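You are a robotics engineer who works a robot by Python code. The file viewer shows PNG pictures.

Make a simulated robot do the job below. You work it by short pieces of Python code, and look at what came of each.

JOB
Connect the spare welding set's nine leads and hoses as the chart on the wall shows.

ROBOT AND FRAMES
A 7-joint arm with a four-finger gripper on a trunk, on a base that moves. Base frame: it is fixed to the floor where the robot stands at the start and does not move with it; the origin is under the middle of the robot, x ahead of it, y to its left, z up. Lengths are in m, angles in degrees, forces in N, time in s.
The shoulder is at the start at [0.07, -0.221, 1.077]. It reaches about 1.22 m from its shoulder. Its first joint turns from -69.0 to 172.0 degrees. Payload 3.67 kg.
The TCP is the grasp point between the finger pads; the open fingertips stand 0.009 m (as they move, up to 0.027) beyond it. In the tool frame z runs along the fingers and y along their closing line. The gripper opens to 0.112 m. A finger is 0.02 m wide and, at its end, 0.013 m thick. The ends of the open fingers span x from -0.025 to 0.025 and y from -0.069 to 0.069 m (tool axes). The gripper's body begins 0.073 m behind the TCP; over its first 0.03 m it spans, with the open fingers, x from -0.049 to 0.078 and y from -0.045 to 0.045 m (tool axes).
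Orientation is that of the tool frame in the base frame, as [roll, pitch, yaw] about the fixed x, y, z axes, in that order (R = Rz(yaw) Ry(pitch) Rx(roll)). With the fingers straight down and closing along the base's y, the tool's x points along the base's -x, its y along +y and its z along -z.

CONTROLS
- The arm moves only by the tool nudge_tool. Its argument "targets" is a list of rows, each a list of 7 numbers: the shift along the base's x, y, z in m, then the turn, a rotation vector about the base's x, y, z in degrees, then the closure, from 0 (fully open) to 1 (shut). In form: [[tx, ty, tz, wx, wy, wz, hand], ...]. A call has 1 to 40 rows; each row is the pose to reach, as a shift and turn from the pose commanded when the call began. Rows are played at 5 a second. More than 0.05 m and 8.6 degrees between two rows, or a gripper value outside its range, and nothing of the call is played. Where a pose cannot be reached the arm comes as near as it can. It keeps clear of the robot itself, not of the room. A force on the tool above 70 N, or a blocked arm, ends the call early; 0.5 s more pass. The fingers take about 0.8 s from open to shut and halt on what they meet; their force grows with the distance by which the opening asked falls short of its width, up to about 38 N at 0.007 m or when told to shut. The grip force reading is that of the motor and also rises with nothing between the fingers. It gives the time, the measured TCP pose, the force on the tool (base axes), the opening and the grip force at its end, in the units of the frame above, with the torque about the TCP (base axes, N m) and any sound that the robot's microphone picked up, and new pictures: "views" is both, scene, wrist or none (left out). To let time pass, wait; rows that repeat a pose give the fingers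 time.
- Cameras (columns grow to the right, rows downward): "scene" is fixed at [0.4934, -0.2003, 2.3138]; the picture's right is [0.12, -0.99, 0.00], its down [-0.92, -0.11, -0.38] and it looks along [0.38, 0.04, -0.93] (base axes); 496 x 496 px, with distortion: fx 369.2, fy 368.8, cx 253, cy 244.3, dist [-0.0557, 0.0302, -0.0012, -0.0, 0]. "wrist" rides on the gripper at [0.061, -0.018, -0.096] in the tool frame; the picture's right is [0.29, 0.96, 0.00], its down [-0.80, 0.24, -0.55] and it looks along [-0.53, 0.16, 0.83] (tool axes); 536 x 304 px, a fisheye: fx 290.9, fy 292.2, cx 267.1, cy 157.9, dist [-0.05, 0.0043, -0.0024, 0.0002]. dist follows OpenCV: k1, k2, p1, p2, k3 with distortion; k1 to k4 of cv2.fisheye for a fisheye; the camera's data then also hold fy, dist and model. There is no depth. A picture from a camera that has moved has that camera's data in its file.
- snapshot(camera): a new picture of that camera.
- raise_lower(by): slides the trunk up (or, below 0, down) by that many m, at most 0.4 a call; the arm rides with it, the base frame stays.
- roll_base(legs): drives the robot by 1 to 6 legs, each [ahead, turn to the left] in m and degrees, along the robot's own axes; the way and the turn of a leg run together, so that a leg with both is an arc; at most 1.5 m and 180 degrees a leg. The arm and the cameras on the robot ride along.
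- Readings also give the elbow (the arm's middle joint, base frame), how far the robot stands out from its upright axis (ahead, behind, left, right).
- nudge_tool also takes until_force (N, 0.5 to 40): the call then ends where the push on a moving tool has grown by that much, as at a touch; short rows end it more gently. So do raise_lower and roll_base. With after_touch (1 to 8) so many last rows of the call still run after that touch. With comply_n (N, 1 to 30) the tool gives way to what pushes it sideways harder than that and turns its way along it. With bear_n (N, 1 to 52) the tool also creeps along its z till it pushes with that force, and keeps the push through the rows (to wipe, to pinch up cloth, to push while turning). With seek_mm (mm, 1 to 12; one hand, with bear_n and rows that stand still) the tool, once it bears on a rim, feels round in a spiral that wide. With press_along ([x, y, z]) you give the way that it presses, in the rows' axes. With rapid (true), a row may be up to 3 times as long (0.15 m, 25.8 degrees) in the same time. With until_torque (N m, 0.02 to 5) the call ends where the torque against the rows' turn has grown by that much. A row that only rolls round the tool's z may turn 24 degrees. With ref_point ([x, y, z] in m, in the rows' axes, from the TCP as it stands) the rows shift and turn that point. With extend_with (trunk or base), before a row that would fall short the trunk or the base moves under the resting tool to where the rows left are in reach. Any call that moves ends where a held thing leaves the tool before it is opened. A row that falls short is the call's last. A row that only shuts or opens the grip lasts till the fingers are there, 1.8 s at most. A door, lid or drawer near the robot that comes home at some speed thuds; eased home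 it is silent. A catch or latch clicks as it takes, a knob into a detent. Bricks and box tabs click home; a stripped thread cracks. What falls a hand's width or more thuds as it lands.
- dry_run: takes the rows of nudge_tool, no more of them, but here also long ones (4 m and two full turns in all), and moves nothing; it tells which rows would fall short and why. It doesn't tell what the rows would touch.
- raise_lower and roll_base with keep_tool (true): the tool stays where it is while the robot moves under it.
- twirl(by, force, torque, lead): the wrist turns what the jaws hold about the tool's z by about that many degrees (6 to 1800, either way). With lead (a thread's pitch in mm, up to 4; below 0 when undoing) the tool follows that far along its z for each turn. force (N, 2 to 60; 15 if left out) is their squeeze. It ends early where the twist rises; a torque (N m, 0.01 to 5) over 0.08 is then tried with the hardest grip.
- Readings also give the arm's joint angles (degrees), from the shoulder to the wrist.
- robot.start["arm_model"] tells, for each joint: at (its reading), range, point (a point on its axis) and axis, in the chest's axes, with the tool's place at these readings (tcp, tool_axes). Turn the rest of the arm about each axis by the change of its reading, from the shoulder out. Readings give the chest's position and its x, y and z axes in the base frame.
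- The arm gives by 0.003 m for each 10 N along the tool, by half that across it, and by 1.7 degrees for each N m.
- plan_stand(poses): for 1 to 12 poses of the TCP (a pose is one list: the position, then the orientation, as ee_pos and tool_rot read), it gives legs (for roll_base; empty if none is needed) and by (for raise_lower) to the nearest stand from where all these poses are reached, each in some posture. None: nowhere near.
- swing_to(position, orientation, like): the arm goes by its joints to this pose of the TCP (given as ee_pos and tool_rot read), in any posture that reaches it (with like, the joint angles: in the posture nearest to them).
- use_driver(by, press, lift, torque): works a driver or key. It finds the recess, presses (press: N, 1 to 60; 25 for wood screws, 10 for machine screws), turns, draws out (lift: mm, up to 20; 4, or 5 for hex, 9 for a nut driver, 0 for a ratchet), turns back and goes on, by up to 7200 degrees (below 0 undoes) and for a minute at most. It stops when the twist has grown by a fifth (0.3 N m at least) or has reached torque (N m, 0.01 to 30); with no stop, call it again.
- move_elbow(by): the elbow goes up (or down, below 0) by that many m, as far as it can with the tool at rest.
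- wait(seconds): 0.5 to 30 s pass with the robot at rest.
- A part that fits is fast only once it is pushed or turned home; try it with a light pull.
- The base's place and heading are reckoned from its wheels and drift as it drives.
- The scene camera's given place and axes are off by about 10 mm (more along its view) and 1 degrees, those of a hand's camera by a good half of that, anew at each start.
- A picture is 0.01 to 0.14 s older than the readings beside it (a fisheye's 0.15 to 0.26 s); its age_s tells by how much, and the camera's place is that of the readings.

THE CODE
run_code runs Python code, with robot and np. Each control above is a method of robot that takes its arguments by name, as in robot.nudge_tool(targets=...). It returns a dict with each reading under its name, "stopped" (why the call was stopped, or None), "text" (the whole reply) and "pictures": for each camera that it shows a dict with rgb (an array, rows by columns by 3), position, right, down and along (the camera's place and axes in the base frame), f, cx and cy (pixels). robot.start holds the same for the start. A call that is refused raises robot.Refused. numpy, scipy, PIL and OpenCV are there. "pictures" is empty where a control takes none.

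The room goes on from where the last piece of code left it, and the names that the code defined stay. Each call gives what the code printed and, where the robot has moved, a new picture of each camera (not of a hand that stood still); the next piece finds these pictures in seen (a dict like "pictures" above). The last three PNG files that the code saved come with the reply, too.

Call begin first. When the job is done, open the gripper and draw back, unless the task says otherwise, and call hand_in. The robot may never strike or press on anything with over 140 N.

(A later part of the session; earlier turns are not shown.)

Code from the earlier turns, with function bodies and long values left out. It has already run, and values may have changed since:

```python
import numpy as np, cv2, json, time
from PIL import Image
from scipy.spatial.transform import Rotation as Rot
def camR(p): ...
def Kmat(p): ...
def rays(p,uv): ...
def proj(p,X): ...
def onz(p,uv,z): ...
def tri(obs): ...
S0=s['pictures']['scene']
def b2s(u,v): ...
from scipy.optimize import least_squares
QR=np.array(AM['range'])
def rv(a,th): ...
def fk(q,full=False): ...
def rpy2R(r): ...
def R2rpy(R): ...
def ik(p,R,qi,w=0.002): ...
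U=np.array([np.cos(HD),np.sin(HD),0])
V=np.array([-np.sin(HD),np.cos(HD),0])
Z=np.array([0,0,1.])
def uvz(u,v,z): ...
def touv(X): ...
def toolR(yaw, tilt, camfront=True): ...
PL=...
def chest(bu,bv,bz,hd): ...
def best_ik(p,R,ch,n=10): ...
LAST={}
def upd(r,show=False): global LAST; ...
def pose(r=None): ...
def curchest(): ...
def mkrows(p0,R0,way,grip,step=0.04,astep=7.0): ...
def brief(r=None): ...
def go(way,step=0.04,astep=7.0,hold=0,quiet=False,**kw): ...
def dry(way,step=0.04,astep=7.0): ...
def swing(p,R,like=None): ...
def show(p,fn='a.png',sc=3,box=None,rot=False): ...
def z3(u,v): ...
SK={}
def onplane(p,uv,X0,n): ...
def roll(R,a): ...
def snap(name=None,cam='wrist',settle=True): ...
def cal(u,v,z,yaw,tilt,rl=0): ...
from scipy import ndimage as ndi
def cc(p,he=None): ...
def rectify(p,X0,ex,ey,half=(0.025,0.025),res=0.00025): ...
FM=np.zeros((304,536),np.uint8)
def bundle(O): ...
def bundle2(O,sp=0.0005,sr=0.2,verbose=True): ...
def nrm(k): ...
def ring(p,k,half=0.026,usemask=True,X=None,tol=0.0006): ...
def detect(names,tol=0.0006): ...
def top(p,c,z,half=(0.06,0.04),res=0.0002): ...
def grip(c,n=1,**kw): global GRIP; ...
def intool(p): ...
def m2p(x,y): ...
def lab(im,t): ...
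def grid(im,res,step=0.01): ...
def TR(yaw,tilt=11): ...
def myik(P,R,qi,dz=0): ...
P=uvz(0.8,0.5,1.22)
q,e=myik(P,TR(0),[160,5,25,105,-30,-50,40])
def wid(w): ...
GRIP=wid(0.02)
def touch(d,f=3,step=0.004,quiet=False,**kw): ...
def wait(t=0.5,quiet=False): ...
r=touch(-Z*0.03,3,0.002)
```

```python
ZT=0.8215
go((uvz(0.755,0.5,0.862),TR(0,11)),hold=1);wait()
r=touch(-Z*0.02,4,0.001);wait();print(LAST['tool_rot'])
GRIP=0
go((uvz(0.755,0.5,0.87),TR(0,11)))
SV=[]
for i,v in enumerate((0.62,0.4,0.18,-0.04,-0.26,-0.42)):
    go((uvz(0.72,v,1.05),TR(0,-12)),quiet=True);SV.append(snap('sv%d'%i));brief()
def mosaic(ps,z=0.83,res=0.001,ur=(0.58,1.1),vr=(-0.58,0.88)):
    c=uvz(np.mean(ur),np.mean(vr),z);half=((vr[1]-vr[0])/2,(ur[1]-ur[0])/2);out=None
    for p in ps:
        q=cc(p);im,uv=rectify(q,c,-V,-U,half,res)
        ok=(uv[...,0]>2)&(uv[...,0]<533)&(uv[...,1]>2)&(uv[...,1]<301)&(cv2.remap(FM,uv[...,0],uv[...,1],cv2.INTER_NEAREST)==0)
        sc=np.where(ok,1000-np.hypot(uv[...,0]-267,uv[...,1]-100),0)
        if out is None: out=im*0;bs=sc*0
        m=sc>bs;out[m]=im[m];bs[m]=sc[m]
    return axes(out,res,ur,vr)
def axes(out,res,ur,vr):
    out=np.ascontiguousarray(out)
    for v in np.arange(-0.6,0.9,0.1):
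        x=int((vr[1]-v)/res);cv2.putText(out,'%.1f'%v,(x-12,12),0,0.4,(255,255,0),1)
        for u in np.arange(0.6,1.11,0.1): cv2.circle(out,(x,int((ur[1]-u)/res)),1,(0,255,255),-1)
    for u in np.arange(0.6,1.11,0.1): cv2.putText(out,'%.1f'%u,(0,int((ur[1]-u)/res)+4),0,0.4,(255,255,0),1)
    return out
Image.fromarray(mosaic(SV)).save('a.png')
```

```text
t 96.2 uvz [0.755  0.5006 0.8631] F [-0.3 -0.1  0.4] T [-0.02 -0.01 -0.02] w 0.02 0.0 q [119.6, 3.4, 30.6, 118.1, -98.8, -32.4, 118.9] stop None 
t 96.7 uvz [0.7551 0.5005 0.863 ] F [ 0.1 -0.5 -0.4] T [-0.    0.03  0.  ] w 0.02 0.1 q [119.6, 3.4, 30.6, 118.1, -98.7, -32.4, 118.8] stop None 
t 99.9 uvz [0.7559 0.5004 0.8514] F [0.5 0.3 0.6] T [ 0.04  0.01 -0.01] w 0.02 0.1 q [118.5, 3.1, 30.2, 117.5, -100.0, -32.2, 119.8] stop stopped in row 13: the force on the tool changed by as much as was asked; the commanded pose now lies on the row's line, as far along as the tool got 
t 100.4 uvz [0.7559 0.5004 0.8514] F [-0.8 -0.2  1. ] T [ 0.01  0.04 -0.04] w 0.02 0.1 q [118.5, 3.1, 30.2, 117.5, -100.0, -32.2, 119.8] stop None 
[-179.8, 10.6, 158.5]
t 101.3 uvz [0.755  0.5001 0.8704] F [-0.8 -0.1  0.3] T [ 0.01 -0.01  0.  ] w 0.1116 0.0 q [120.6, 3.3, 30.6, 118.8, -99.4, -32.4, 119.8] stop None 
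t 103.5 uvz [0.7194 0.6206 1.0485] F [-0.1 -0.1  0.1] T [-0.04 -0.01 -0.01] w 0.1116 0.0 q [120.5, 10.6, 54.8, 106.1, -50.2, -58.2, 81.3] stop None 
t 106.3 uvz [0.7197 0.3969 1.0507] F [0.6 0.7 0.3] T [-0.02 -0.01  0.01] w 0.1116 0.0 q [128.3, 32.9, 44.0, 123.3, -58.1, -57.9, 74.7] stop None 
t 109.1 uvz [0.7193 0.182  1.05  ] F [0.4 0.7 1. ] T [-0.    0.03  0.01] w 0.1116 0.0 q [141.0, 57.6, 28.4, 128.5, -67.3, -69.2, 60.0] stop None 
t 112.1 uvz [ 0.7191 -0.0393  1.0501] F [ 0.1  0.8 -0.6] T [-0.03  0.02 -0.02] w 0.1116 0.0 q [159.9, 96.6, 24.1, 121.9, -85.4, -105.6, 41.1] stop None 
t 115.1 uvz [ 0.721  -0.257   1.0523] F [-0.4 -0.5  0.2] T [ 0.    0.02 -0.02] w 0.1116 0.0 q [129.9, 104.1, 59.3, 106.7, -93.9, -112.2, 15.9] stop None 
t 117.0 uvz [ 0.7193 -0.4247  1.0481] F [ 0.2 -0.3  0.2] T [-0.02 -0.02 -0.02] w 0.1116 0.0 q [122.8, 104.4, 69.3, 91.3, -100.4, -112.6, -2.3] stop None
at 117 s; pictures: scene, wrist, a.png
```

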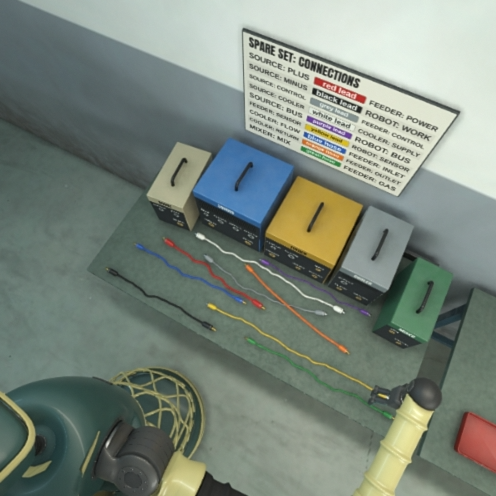

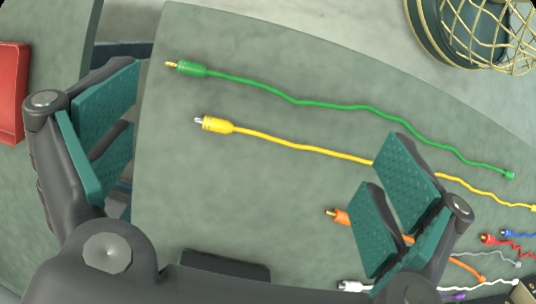

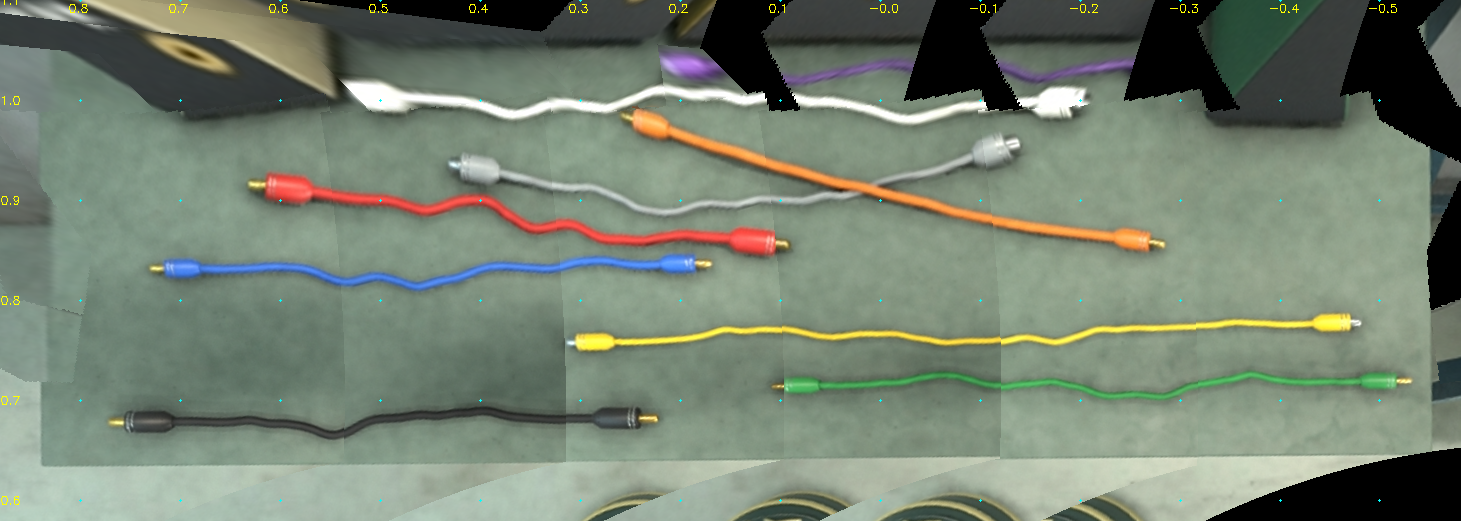

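```python
PC=dict(blkL=(.679,.73),blkR=(.682,.263),bluL=(.832,.698),bluR=(.837,.203),redL=(.912,.592),redR=(.86,.128),gryL=(.932,.402),gryR=(.949,-.112),orgL=(.976,.229),orgR=(.861,-.253),yelL=(.758,.285),yelR=(.778,-.452),grnL=(.715,.078),grnR=(.719,-.5))
SP=dict(R_WORK=(350,328),S_MINUS=(459,331),S_PLUS=(588,393),F_POWER=(673,436),F_INLET=(763,482),F_OUTLET=(821,511),C_FLOW=(907,554),C_RETURN=(975,588),M_MIX=(1091,706),F_GAS=(835,487),C_SUPPLY=(923,533),F_CONTROL=(739,444),S_COOLER=(598,372),S_CONTROL=(546,347),S_REMOTE=(493,321),R_BUS=(338,297),R_SENSOR=(284,279))
X3=np.array([uvz(*PC[k],0.831) for k in PC]+[SK[k] for k in SP]);x2=np.array([b2s(*PL[k]) for k in PC]+[b2s(*SP[k]) for k in SP])
def scam(p,x):
    q=dict(p);R=camR(S0)@Rot.from_rotvec(x[3:]).as_matrix();q['position']=S0['position']+x[:3];q['right'],q['down'],q['along']=R.T;return q
r=least_squares(lambda x:(proj(scam(S0,x),X3)-x2).ravel(),np.zeros(6));SX=r.x;print(SX,r.fun.std())
def smap(p=None,z=0.83,res=0.001,ur=(0.58,1.12),vr=(-0.58,0.88)):
    p=p or robot.snapshot(camera='scene')['pictures']['scene']
    c=uvz(np.mean(ur),np.mean(vr),z);half=((vr[1]-vr[0])/2,(ur[1]-ur[0])/2)
    return axes(rectify(scam(p,SX),c,-V,-U,half,res)[0],res,ur,vr)
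Image.fromarray(smap(S0)).save('a.png')
print(touv(LAST['elbow']))
```

```text
[-0.0095  0.0025 -0.0017  0.0088  0.0106 -0.0162] 0.4415505441025415
[ 0.2862 -0.3255  1.2032]
at 117 s; pictures: a.png
```

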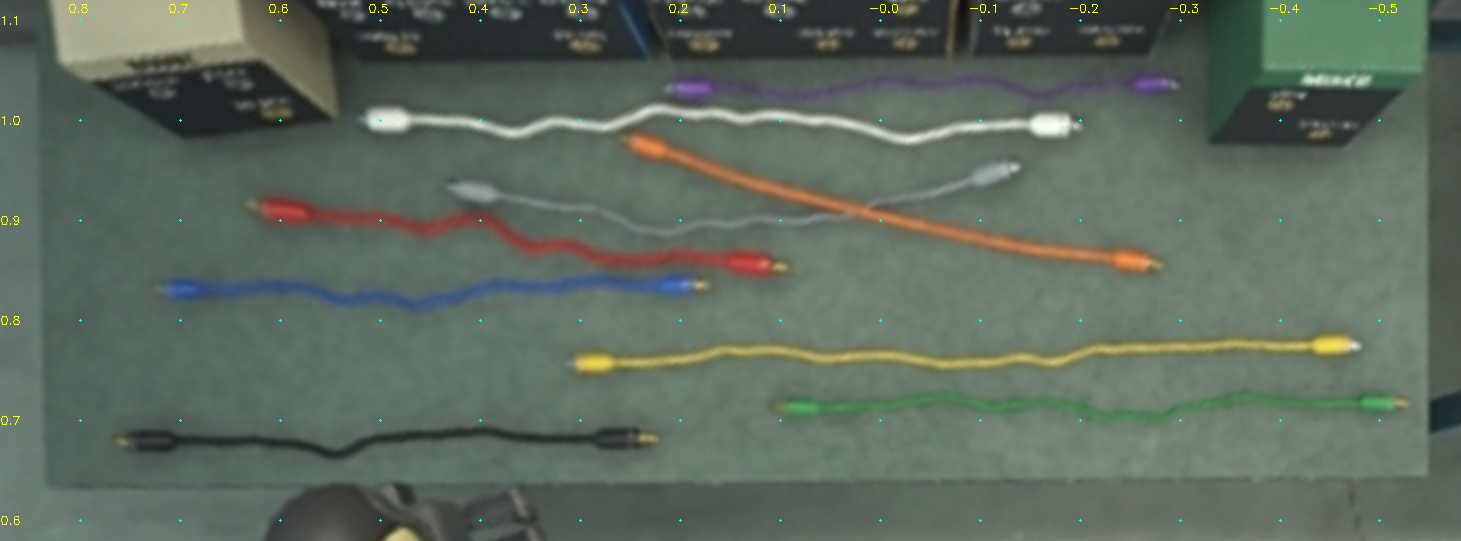

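```python
from scipy.optimize import minimize
DIM=dict(wht=[.0115,.029,.009,.005,.0065,.012],gry=[.010,.030,.008,.0045,.0065,.012],pur=[.0082,.027,.009,.004,.0048,.011],yel=[.0085,.028,.008,.004,.0048,.011],
 org=[.009,.027,.008,.005,.0035,.015],blu=[.008,.026,.008,.0045,.0035,.015],grn=[.0075,.026,.008,.0042,.003,.015],red=[.011,.036,.008,.006,.0045,.017],blk=[.0105,.038,.008,.006,.0045,.017])
TH=np.linspace(0,2*np.pi,48,endpoint=False)
def circ(c,a,r):
    e1=np.cross(a,[0.3,0.2,1.]);e1/=np.linalg.norm(e1);e2=np.cross(a,e1)
    return c+r*(np.cos(TH)[:,None]*e1+np.sin(TH)[:,None]*e2)
def hull(x): return x[cv2.convexHull(x.astype(np.float32),returnPoints=False)[:,0]]
def sil(p,F,a,d):
    R,Lc,Lk,rk,rp,Lp=d
    b=proj(p,np.vstack([circ(F,a,R*0.93),circ(F-a*0.001,a,R),circ(F-a*Lc,a,R),circ(F-a*(Lc+Lk),a,rk)]))
    n=proj(p,np.vstack([circ(F,a,rp),circ(F+a*(Lp-0.001),a,rp),circ(F+a*Lp,a,rp*0.8)]))
    return hull(b),hull(n)
def resamp(h,n):
    h=np.vstack([h,h[:1]]);s_=np.r_[0,np.cumsum(np.hypot(*np.diff(h,axis=0).T))];t=np.linspace(0,s_[-1],n,endpoint=False)
    x=np.c_[np.interp(t,s_,h[:,0]),np.interp(t,s_,h[:,1])];d=np.roll(x,-1,0)-np.roll(x,1,0);d/=np.linalg.norm(d,axis=1)[:,None]+1e-9
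    return x,np.c_[d[:,1],-d[:,0]],s_[-1]
def inside(h,x):
    e=np.roll(h,-1,0)-h;e/=np.linalg.norm(e,axis=1)[:,None]+1e-9
    c=e[None,:,0]*(x[:,None,1]-h[None,:,1])-e[None,:,1]*(x[:,None,0]-h[None,:,0])
    return (c*np.sign(c.mean())).min(1)
def grads(p,sg):
    k=('gr',sg)
    if k not in p:
        im=p['rgb'].astype(np.float32)
        y=im.mean(2,keepdims=True);im=np.concatenate([y*0.7,(im-y)*1.2],2)
        p[k]=(ndi.gaussian_filter(im,(sg,sg,0),order=(0,1,0))*sg,ndi.gaussian_filter(im,(sg,sg,0),order=(1,0,0))*sg)
    return p[k]
def bil(im,x):
    X=np.clip(x[:,0],0,im.shape[1]-1.001);Y=np.clip(x[:,1],0,im.shape[0]-1.001);i=X.astype(int);j=Y.astype(int);a=(X-i)[:,None];b=(Y-j)[:,None]
    return im[j,i]*(1-a)*(1-b)+im[j,i+1]*a*(1-b)+im[j+1,i]*(1-a)*b+im[j+1,i+1]*a*b
def escore(p,F,a,d,sg,mask=None,wp=1.0):
    hb,hp=sil(p,F,a,d);gx,gy=grads(p,sg);sc=0
    x,n,L=resamp(hb,120);w=np.ones(len(x))
    x2,n2,L2=resamp(hp,50);w2=np.clip(-inside(hb,x2)/1.5,0,1)*wp*0.7
    x=np.vstack([x,x2]);n=np.vstack([n,n2]);w=np.r_[w,w2]
    g=np.linalg.norm(bil(gx,x)*n[:,:1]+bil(gy,x)*n[:,1:],axis=1)
    if mask is not None: w=w*(1-bil(mask[...,None].astype(float),x)[:,0])
    return float((np.sqrt(g+2)*w).sum()/max(w.sum(),20))
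def dirv(yaw): a=np.radians(yaw);return np.cos(a)*U+np.sin(a)*V
def fit_table(p,col,Fuv,yaw,dims=False,span=0.008,mask=None,z=None):
    q=cc(p);d0=np.array(DIM[col]);z=ZT+d0[0] if z is None else z
    def un(x):
        d=d0.copy()
        if len(x)>3: d[[0,1,5,4]]+=x[3:7]*0.001
        a=dirv(x[2]);return uvz(x[0]*0.001,x[1]*0.001,z)+a*0.015,a,d
    c=uvz(*Fuv,0)-dirv(yaw)*0.015;c=touv(c)*1000
    f=lambda x,sg:-escore(q,*un(x),sg,mask)
    g=np.arange(-span,span+1e-9,0.002)*1000
    C=sorted([(f(np.array([c[0]+i,c[1]+j,yaw+k]),2.0),c[0]+i,c[1]+j,yaw+k) for i in g for j in g for k in(-10,0,10)])
    res=[]
    for t in C[:4]:
        x=np.array(t[1:])
        for sg in(1.6,0.9): r=minimize(f,x,args=(sg,),method='Nelder-Mead',options=dict(initial_simplex=np.vstack([x,x+np.diag([1,1,3])]),xatol=0.03,fatol=1e-3));x=r.x
        res.append((r.fun,x))
    s_,x=min(res,key=lambda t:t[0])
    if dims:
        x=np.r_[x,0,0,0,0];r=minimize(f,x,args=(0.9,),method='Nelder-Mead',options=dict(initial_simplex=np.vstack([x,x+np.diag([.5,.5,1,.5,1,1,.5])]),xatol=0.03,fatol=1e-3,maxfev=1500));x=r.x;s_=r.fun
    F,a,d=un(x);print('fit',col,'F',touv(F),'yaw %.1f score %.2f'%(x[2],-s_),(d*1000).round(1) if dims else '')
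    return F,x[2],d
def overlay(p,F,a,d,sc=5,half=(70,60),pts=(),c=None):
    q=cc(p);hb,hp=sil(q,F,a,d);c=proj(q,F)[0] if c is None else c
    x0=int(np.clip(c[0]-half[0],0,536-2*half[0]));y0=int(np.clip(c[1]-half[1],0,304-2*half[1]))
    im=cv2.resize(p['rgb'][y0:y0+2*half[1],x0:x0+2*half[0]],None,fx=sc,fy=sc,interpolation=cv2.INTER_CUBIC)
    T=lambda x:np.round((x-[x0,y0]+0.5)*sc-0.5).astype(int)
    for h in(hb,hp):
        for x in T(resamp(h,44)[0]): cv2.circle(im,tuple(int(t) for t in x),1,(0,255,255),-1)
    for X in pts:
        for x in T(proj(q,X)): cv2.circle(im,tuple(int(t) for t in x),1,(255,0,255),-1)
    return im
def save(im,fn='a.png'): Image.fromarray(np.ascontiguousarray(im)).save(fn)
TILT=11;PROT=0.008
def grip_pose(F,yaw,prot=None,tilt=None,clear=0.0005):
    prot=PROT if prot is None else prot;tilt=TILT if tilt is None else tilt
    t=np.radians(tilt);a=dirv(yaw);P=F-a*(prot+0.025*np.cos(t)+0.022*np.sin(t))
    P[2]=ZT+0.025*np.cos(t)+0.025*abs(np.sin(t))+clear
    return P,TR(yaw,tilt)
def qup(P,R):
    u,v,z=touv(P);yaw=np.degrees(np.arctan2(-R[:,0]@V,-R[:,0]@U))
    c,C=curchest();p=C.T@(P-c);Rc=C.T@R;best=None
    for qi in ([135,10,20,100,-35,-35,np.clip(35-yaw,-160,160)],[140,50,-10,90,-35,-45,np.clip(0-yaw,-160,160)],[120,10,45,100,-75,-45,np.clip(80-yaw,-160,160)]):
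        def f(q):
            a,B,pts=fk(q,True);m=(q-QR.mean(1))/(QR[:,1]-QR[:,0])*2
            return np.r_[(a-p)*30,Rot.from_matrix(B@Rc.T).as_rotvec()*6,0.05*m**5,0.05*(pts[3][2]-0.6),0.02*max(0,q[5]+15)/10]
        r=least_squares(f,np.array(qi,float),bounds=(QR[:,0],QR[:,1]),x_scale=30)
        if best is None or r.cost<best.cost: best=r
    return best.x,np.linalg.norm(best.fun[:6])
P,R=grip_pose(uvz(0.995,-0.188,0.833),-90);print(touv(P))
go((uvz(0.75,-0.3,1.12),TR(0,0)))
Ph=P+Z*0.27-U*0.17;q,e=qup(Ph,R);print(q,e,qup(P,R))
swing(Ph,R,q);print(touv(LAST['elbow']))
```

```text
[ 0.995  -0.1513  0.8513]
t 119.2 uvz [ 0.7514 -0.3011  1.1189] F [-0.8 -1.1  0.8] T [ 0.01 -0.01 -0.01] w 0.1116 0.1 q [126.1, 104.0, 71.7, 103.3, -95.3, -108.4, 10.0] stop None 
[141.8236   1.5638 -46.7267 111.3027  26.6778 -36.2002  40.3156] 4.481340405216553e-05 (array([118.8187,  26.515 , -16.7614,  82.3   , -17.1606, -30.0489,  84.3985]), np.float64(3.5672973265580663e-05))
t 127.3 uvz [ 0.826  -0.1515  1.1217] F [-0.2 -0.6  0.2] T [-0.02 -0.01  0.03] w 0.1116 0.0 q [141.2, 4.7, -46.8, 109.2, 25.7, -36.5, 39.7] stop None 
[0.6147 0.1843 1.6557]
at 127 s; pictures: scene, wrist
```

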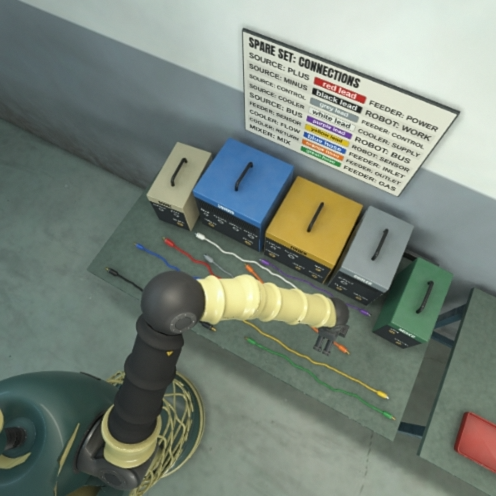

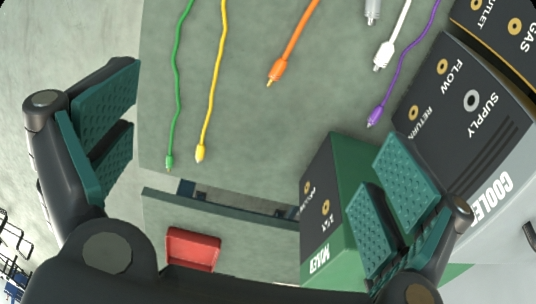

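```python
GRIP=wid(0.04)
go([(P+Z*0.12-U*0.04,R),(P+Z*0.05-U*0.003,R)],hold=1)
p=snap('w1');F,yw,d=fit_table(p,'wht',(0.995,-0.188),-90,dims=True)
save(overlay(p,F,dirv(yw),d))
```

```text
t 130.0 uvz [ 0.9915 -0.152   0.9014] F [ 0.2 -0.2 -0.8] T [ 0.03 -0.03  0.02] w 0.039 0.1 q [114.6, 12.5, -36.1, 82.9, 30.5, -34.7, 49.0] stop None 
fit wht F [ 0.9939 -0.1879  0.833 ] yaw -90.1 score 4.70 [10.4 29.1  9.   5.   5.6 11.6]
at 130 s; pictures: scene, wrist, a.png
```

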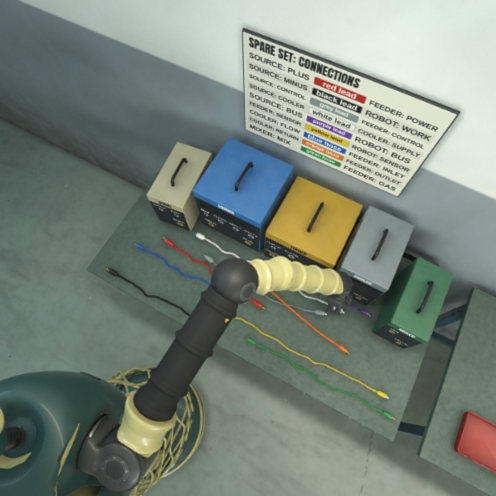

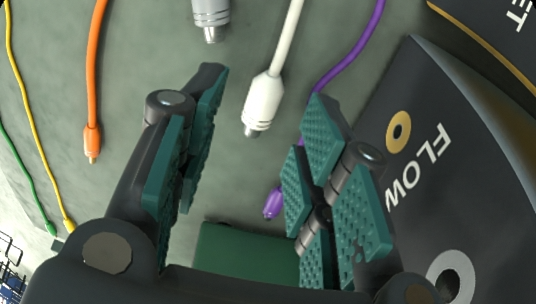

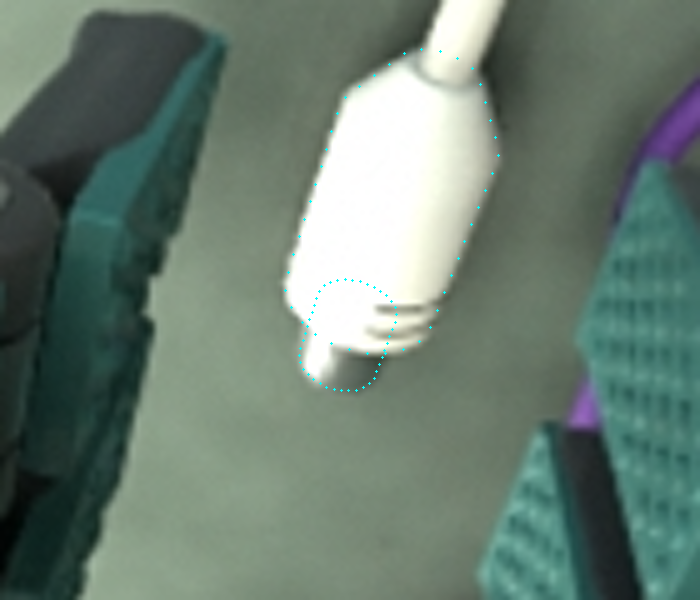

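```python
DIM['wht']=[.0104,.029,.009,.005,.0058,.0116]
GRIP=wid(0.03)
P,R=grip_pose(F,yw)
go((P+Z*0.025,R),hold=2);wait()
p0,_=pose();print('err',touv(p0-P))
go((P+Z*0.012,R));wait()
p0,_=pose();print('err',touv(p0-P))
touch(P-Z*0.002-p0,3,0.002);wait()
p=snap('w2',settle=False);F2,yw2,d=fit_table(p,'wht',touv(F)[:2],yw,span=0.002)
grip(1.0,3);brief()
p2=snap('w3')
save(np.hstack([overlay(p,F2,dirv(yw2),d,4,(80,80)),overlay(p2,F2,dirv(yw2),d,4,(80,80))]))
```

```text
t 131.5 uvz [ 0.9923 -0.1536  0.8754] F [0.2 1.1 0.4] T [-0.    0.01 -0.02] w 0.029 0.1 q [112.2, 13.3, -35.1, 81.3, 30.9, -34.1, 49.5] stop None 
t 132.0 uvz [ 0.9937 -0.1522  0.8742] F [ 0.6 -0.8 -0.1] T [ 0.01 -0.02  0.  ] w 0.029 0.0 q [112.2, 13.3, -35.2, 81.3, 30.9, -34.1, 49.5] stop None 
err [-0.0004 -0.001   0.0229]
t 132.5 uvz [ 0.9937 -0.1503  0.8635] F [-0.1 -0.1  0.3] T [ 0.   -0.01  0.01] w 0.029 0.0 q [111.2, 13.4, -34.6, 80.8, 31.1, -33.6, 49.7] stop None 
t 133.0 uvz [ 0.9941 -0.1495  0.8631] F [ 0.3 -0.1  0.6] T [-0.04 -0.01  0.01] w 0.029 0.1 q [111.3, 13.4, -34.6, 80.8, 31.1, -33.5, 49.7] stop None 
err [0.0001 0.0017 0.0118]
t 135.2 uvz [ 0.9932 -0.1517  0.8523] F [-0.2  0.7  1.2] T [0.01 0.02 0.  ] w 0.029 0.1 q [110.2, 14.0, -34.1, 80.2, 31.2, -33.0, 49.6] stop stopped in row 7: the force on the tool changed by as much as was asked; the commanded pose now lies on the row's line, as far along as the tool got 
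t 135.7 uvz [ 0.9932 -0.1517  0.8523] F [-0.   1.4  1.4] T [ 0.   -0.01 -0.03] w 0.029 0.0 q [110.2, 14.0, -34.1, 80.2, 31.2, -33.0, 49.6] stop None 
fit wht F [ 0.9946 -0.1902  0.8319] yaw -90.6 score 3.95 
t 136.9 uvz [ 0.9932 -0.1514  0.8525] F [0.4 0.1 0.3] T [ 0.03 -0.01  0.01] w 0.0211 38.1 q [110.3, 14.0, -34.1, 80.2, 31.2, -33.1, 49.6] stop None
at 137 s; pictures: scene, wrist, a.png
```

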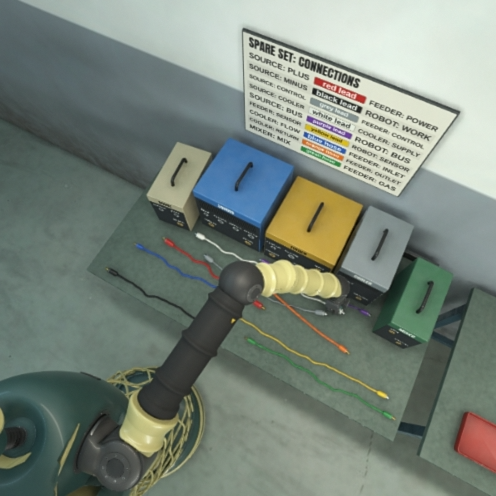

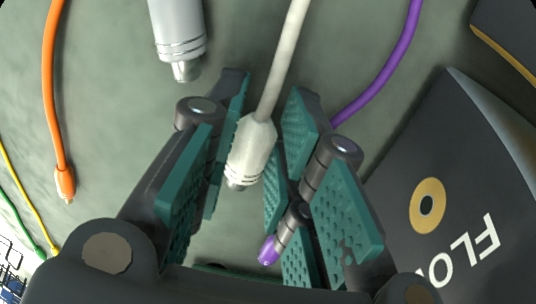

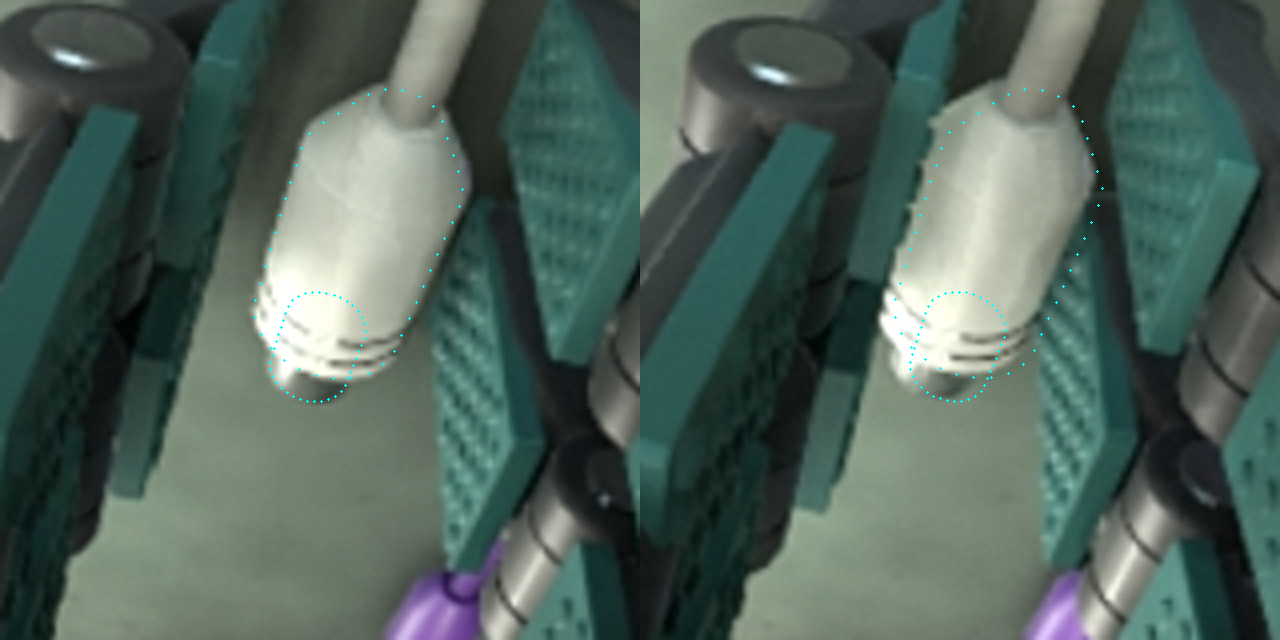

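```python
def unh(x):
    # x: centre (15 mm behind face) along, lateral, up in mm in the level grip frame; pitch, yaw deg
    t=np.radians(HT[0]);f=np.array([-np.cos(t),0,np.sin(t)]);up=np.array([-np.sin(t),0,-np.cos(t)]);l=np.cross(up,f)
    ph,yw=np.radians(x[3:5]);a=np.cos(ph)*(np.cos(yw)*f+np.sin(yw)*l)+np.sin(ph)*up
    return (x[0]*f+x[1]*l+x[2]*up)*0.001+a*0.015,a
HT=[TILT]
def fit_hand(p,col,x0,sig=(3,1,0.7,3,2),k=0.01,quiet=False):
    q=intool(p);d=DIM[col];x0=np.array(x0,float);sig=np.array(sig)
    f=lambda x,sg:-escore(q,*unh(x),d,sg)+k*(((x-x0)/sig)**2).sum()
    res=[]
    for st in ([0,0,0,0,0],[1.5,0,0,0,0],[-1.5,0,0,0,0]):
        x=x0+st
        for sg in(1.6,0.9): r=minimize(f,x,args=(sg,),method='Nelder-Mead',options=dict(initial_simplex=np.vstack([x,x+np.diag([.7,.5,.5,1.5,1.5])]),xatol=0.02,fatol=1e-4));x=r.x
        res.append((r.fun,x))
    s_,x=min(res,key=lambda t:t[0])
    if not quiet: print('hand',x.round(2),'score %.2f'%-s_)
    return x
def hand2w(x,tool=None):
    tp,tR=tool or pose();F,a=unh(x);return tp+tR@F,tR@a
def ovh(p,col,x,sc=4,half=(70,80),**kw): return overlay(p,*hand2w(x,p['tool']),DIM[col],sc,half,**kw)
tp,tR=p2['tool'];x0=[((F2-tp)@dirv(yw2))*1000-15,0,(ZT+DIM['wht'][0]-tp[2])*1000,0,0];print(x0)
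xa=fit_hand(p2,'wht',x0)
go((pose()[0]+Z*0.06-U*0.02+V*0.01,None),step=0.02);p3=snap('w4');brief()
xb=fit_hand(p3,'wht',xa)
xc=fit_hand(p3,'wht',xa,sig=(10,5,5,10,5))
save(np.hstack([ovh(p2,'wht',xa),ovh(p3,'wht',xb),ovh(p3,'wht',xc)]))
```

```text
[np.float64(23.616364895263253), 0, np.float64(-20.600000000000062), 0, 0]
hand [ 22.61  -0.18 -20.54   4.25  -0.96] score 3.78
t 138.8 uvz [ 0.9737 -0.1428  0.9111] F [-0.9  0.3 -0.3] T [-0.02 -0.01  0.  ] w 0.0211 38.1 q [116.8, 11.8, -36.0, 86.5, 30.1, -33.5, 48.7] stop None 
t 139.3 uvz [ 0.9734 -0.1427  0.9115] F [ 0.   0.5 -0.5] T [ 0.01  0.02 -0.03] w 0.0211 37.6 q [116.8, 11.8, -36.0, 86.6, 30.1, -33.5, 48.7] stop None 
hand [ 25.32   0.45 -21.97  -1.13  -1.15] score 3.37
hand [ 30.76   0.94 -26.12  -3.29  -1.56] score 3.62
at 139 s; pictures: scene, wrist, a.png
```

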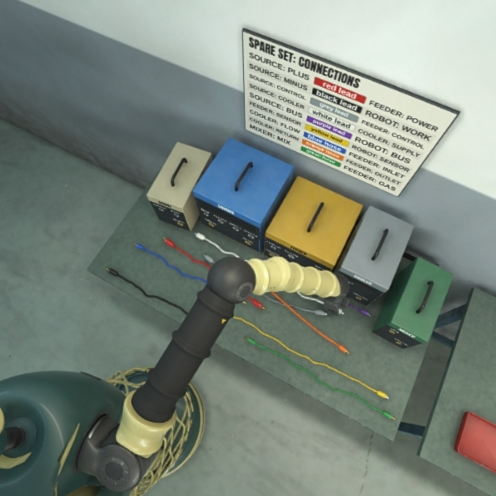

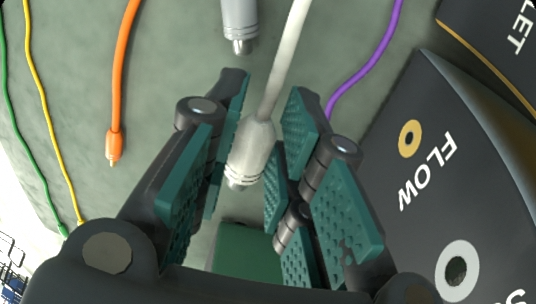

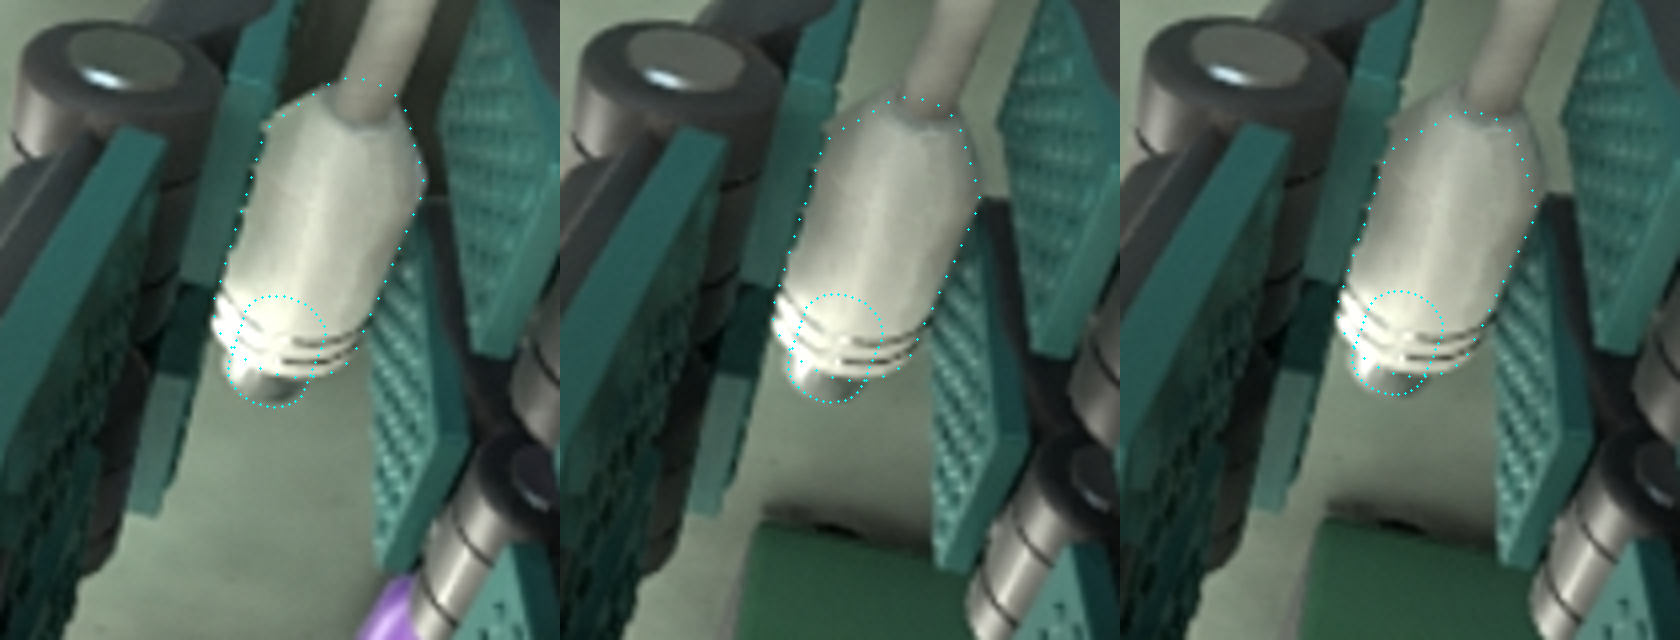

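```python
W=[(uvz(0.93,-0.05,1.1),TR(-90,20)),(uvz(0.90,0.15,1.35),TR(-90,35)),(uvz(0.88,0.28,1.52),TR(-90,55)),(uvz(0.86,0.28,1.60),TR(-90,65)),(uvz(0.80,0.10,1.60),TR(-90,65))]
dry(W)
q=np.array(LAST['joint angles'])
for P_,R_ in W:
    q,e=myik(P_,R_,q);print(q.round(),round(e,3))
```

```text
would fall short: row 29 (row 29: joint 1, 6 at its end (1 is at the shoulder); short by 0.036 m and 0.0 degrees; the last pose is in reach with the trunk moved by 0.05 m; with extend_with the robot looks for a place from which the rows are in reach)
[131.  -8. -43. 102.  27. -38.  54.] 0.0
[154. -23. -27. 101.  -5. -59.  87.] 0.0
[162. -23.  -9.  88. -30. -86. 102.] 0.0
[165. -23.  -7.  85. -40. -92. 100.] 0.0
[170. -23. -22. 100. -41. -75.  93.] 0.094
at 139 s; pictures: scene, wrist
```

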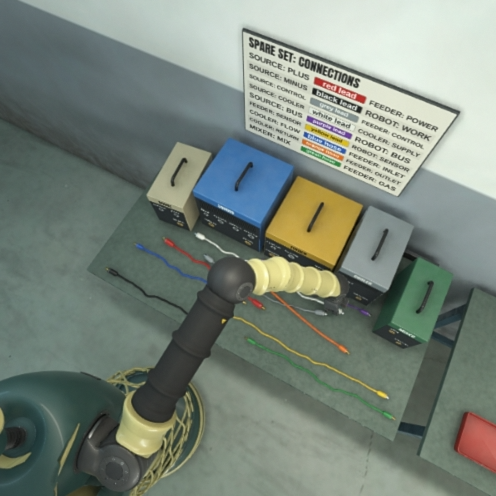

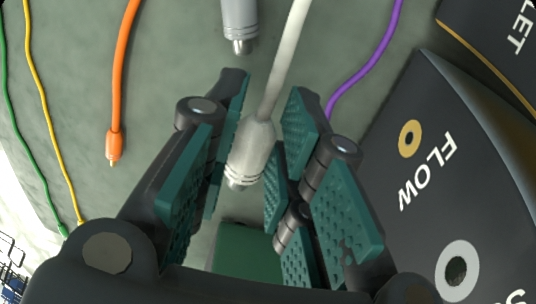

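```python
go((uvz(0.94,-0.12,0.95),None),step=0.02)
upd(robot.raise_lower(by=0.1));brief()
W=[(uvz(0.92,0.0,1.15),TR(-85,20)),(uvz(0.90,0.15,1.35),TR(-75,35)),(uvz(0.90,0.28,1.50),TR(-65,55)),(uvz(0.88,0.28,1.60),TR(-60,65)),(uvz(0.83,0.10,1.60),TR(-60,65))]
dry(W)
go(W[:2],step=0.025,astep=4)
save(smap())
```

```text
t 140.5 uvz [ 0.9391 -0.1216  0.9503] F [-0.3  0.7 -1. ] T [-0.01 -0.02  0.01] w 0.0211 37.9 q [122.5, 9.1, -36.6, 94.5, 29.8, -31.8, 47.8] stop None 
t 142.3 uvz [ 0.9398 -0.1198  1.05  ] F [-0.3  0.7 -0.7] T [-0.03 -0.   -0.01] w 0.0211 37.7 q [122.6, 9.1, -36.6, 94.5, 29.6, -31.8, 48.0] stop None 
every row is in reach
t 148.0 uvz [0.9009 0.149  1.3509] F [ 0.4  1.  -1.3] T [-0.02  0.01 -0.02] w 0.0211 38.0 q [156.5, -8.5, -10.1, 110.8, -32.6, -45.4, 103.1] stop None
at 148 s; pictures: scene, wrist, a.png
```

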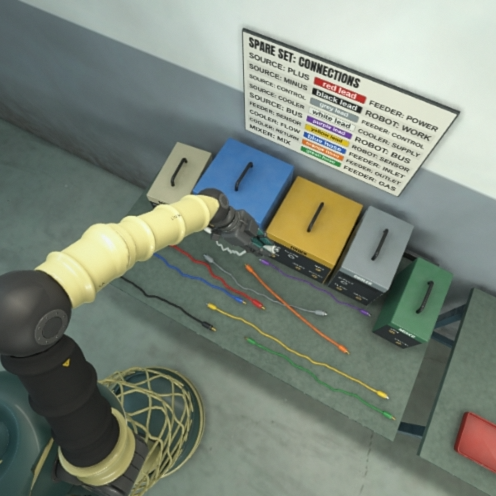

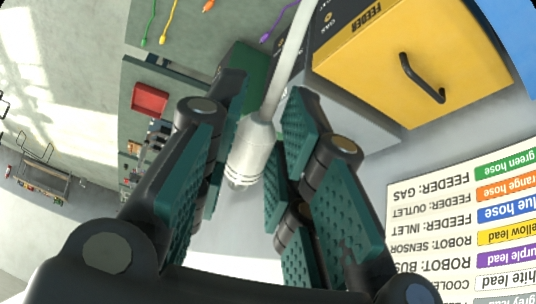

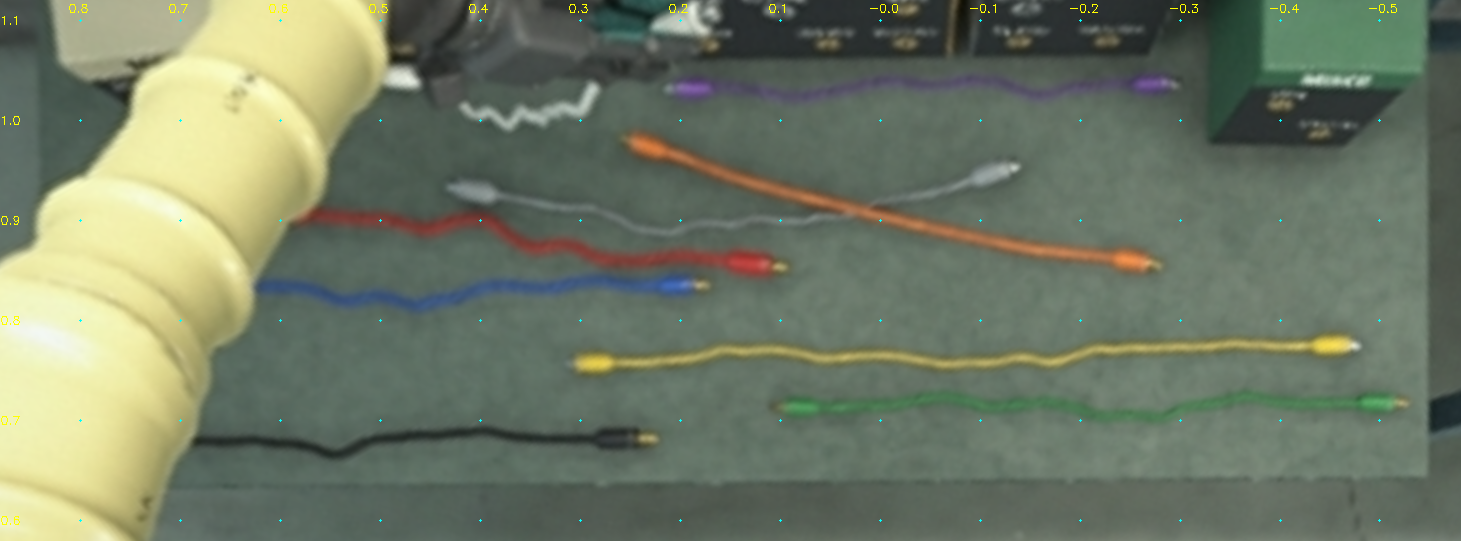

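```python
go(W[2:4],step=0.02,astep=4,until_force=10);wait(1)
go(W[4:],step=0.015,astep=4);wait(2)
sp=snap(cam='scene');show(sp,'a.png',4,(100,130,400,400))
```

```text
t 161.1 uvz [0.8795 0.2804 1.5969] F [ 0.2  0.4 -1.5] T [ 0.04 -0.01 -0.01] w 0.0211 37.8 q [169.6, -2.4, 16.9, 105.9, -68.8, -77.1, 113.5] stop None 
t 162.1 uvz [0.8793 0.2805 1.597 ] F [-0.2 -0.1 -1.2] T [0.   0.   0.02] w 0.0211 37.5 q [169.6, -2.4, 16.9, 105.9, -68.8, -77.1, 113.5] stop None 
t 165.8 uvz [0.8301 0.1    1.6023] F [ 0.4 -0.1 -1.8] T [-0.04 -0.01 -0.04] w 0.0211 38.0 q [169.8, 37.7, 31.0, 118.7, -98.3, -104.0, 112.5] stop None 
t 167.8 uvz [0.83   0.0983 1.6018] F [-0.1  0.1 -1. ] T [ 0.01 -0.04  0.01] w 0.0211 37.8 q [169.8, 37.7, 31.0, 118.7, -98.3, -104.0, 112.5] stop None
at 168 s; pictures: scene, wrist, a.png
```

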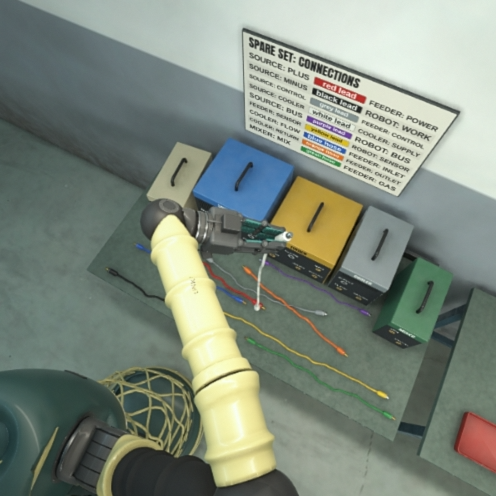

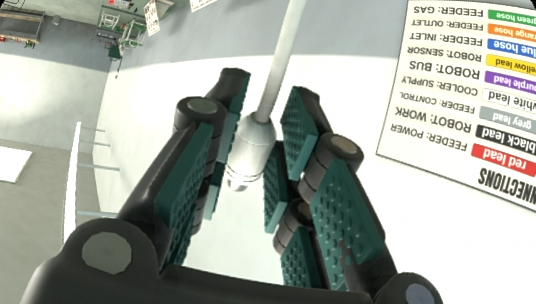

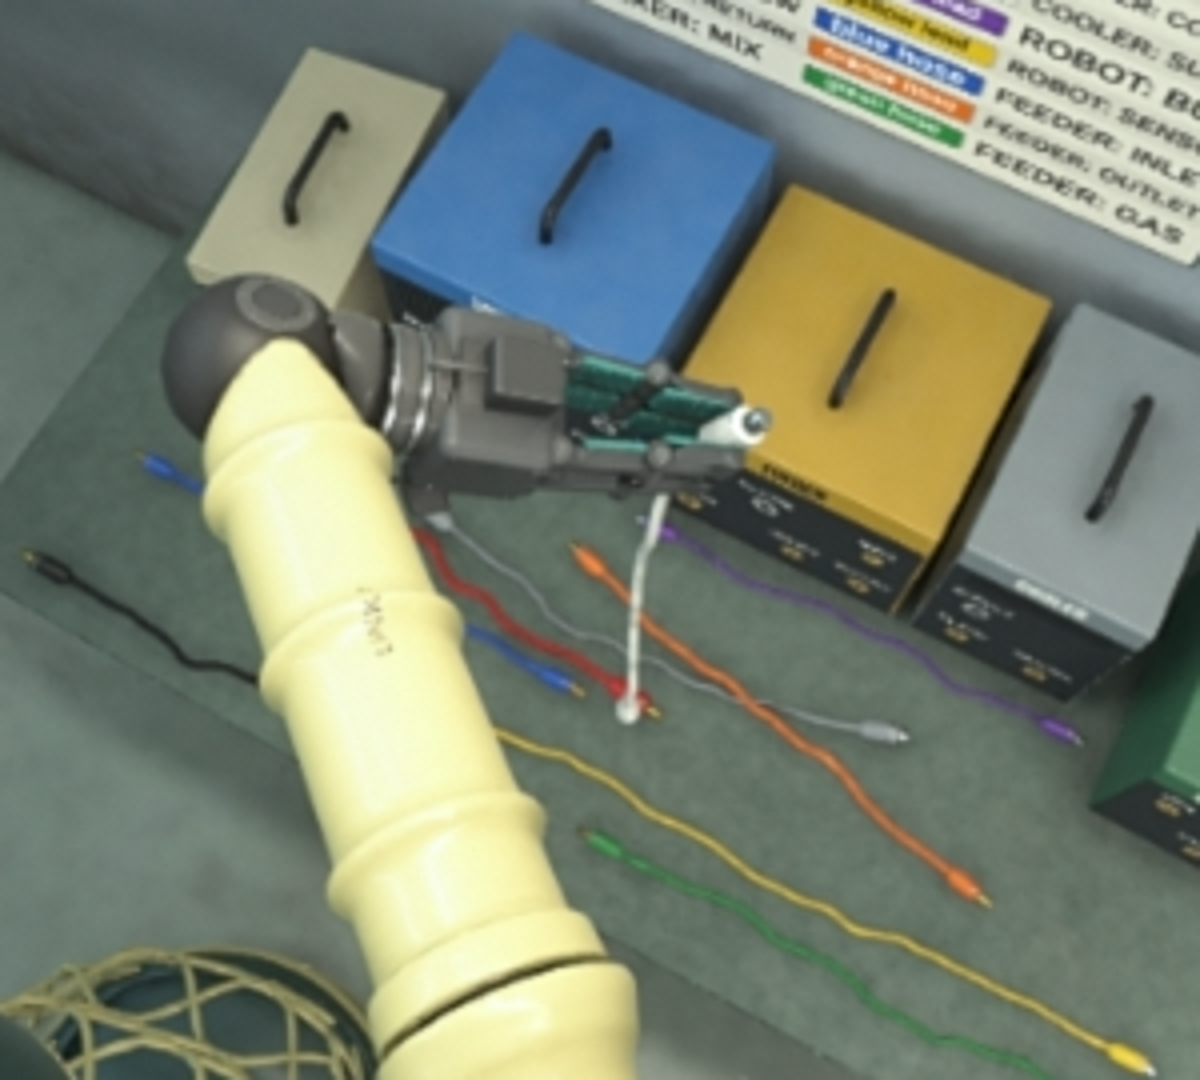

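```python
def suv(uv,z): return touv(onz(scam(S0,SX),uv,z)[0])
print(suv((256.5,307),0.89),suv((256.5,307),0.92))
W=[(uvz(0.825,0.115,1.545),TR(-65,60)),(uvz(0.82,0.02,1.46),TR(-70,50)),(uvz(0.82,-0.15,1.28),TR(-80,35))]
W2=[(uvz(0.83,-0.33,1.05),TR(-85,15)),(uvz(0.85,-0.44,0.90),TR(-80,11))]
dry(W+W2)
```

```text
[0.8297 0.1189 0.89  ] [0.8232 0.1162 0.92  ]
every row is in reach
at 168 s; pictures: scene, wrist
```

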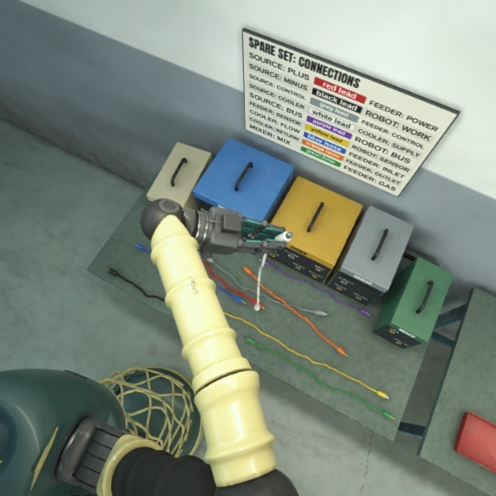

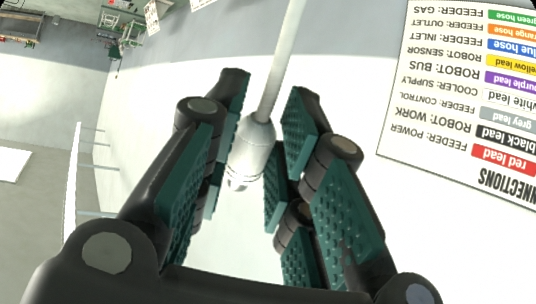

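```python
go([(uvz(0.81,0.11,1.56),TR(-62,62)),(uvz(0.81,0.10,1.51),TR(-65,60))],step=0.012,astep=3);wait(1)
go([(uvz(0.81,-0.05,1.39),TR(-72,48)),(uvz(0.815,-0.23,1.2),TR(-82,32))],step=0.018,astep=3)
save(smap())
```

```text
t 171.3 uvz [0.8091 0.1009 1.5118] F [ 0.6  0.2 -1. ] T [-0.02  0.    0.03] w 0.0211 37.7 q [165.4, 38.9, 30.0, 124.1, -93.9, -104.8, 124.5] stop None 
t 172.3 uvz [0.8092 0.1008 1.5115] F [-0.9  0.4 -0.8] T [-0.02  0.01  0.02] w 0.0211 37.6 q [165.4, 39.0, 30.0, 124.1, -93.9, -104.8, 124.5] stop None 
t 178.7 uvz [ 0.8161 -0.2268  1.2004] F [-0.1 -0.4 -0.4] T [-0.04  0.01 -0.01] w 0.0211 37.9 q [152.5, 95.6, 33.1, 113.9, -123.5, -108.6, 106.4] stop None
at 179 s; pictures: scene, wrist, a.png
```

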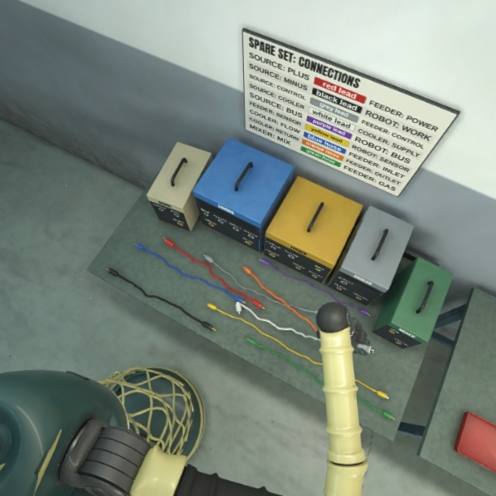

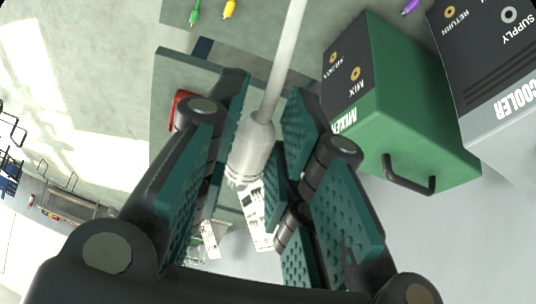

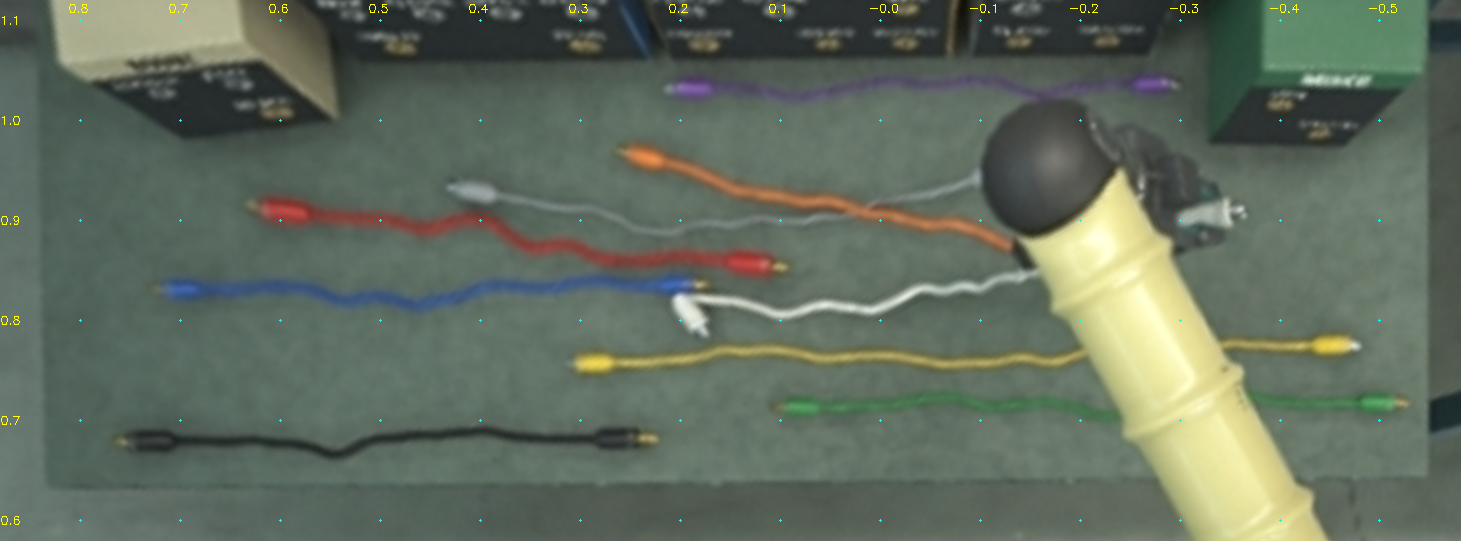

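```python
W2=[(uvz(0.82,-0.40,1.03),TR(-88,18)),(uvz(0.835,-0.485,0.885),TR(-88,11))]
dry(W2)
go(W2,step=0.015,astep=3);print(touv(LAST['elbow']))
save(smap())
```

```text
every row is in reach
t 185.9 uvz [ 0.8243 -0.4867  0.8698] F [-0.4  0.  -0.9] T [-0.04 -0.07  0.03] w 0.0211 37.4 q [132.8, 83.8, 9.3, 73.3, -88.7, -55.5, 88.0] stop None 
[ 0.4282 -0.3046  1.3854]
at 186 s; pictures: scene, wrist, a.png
```

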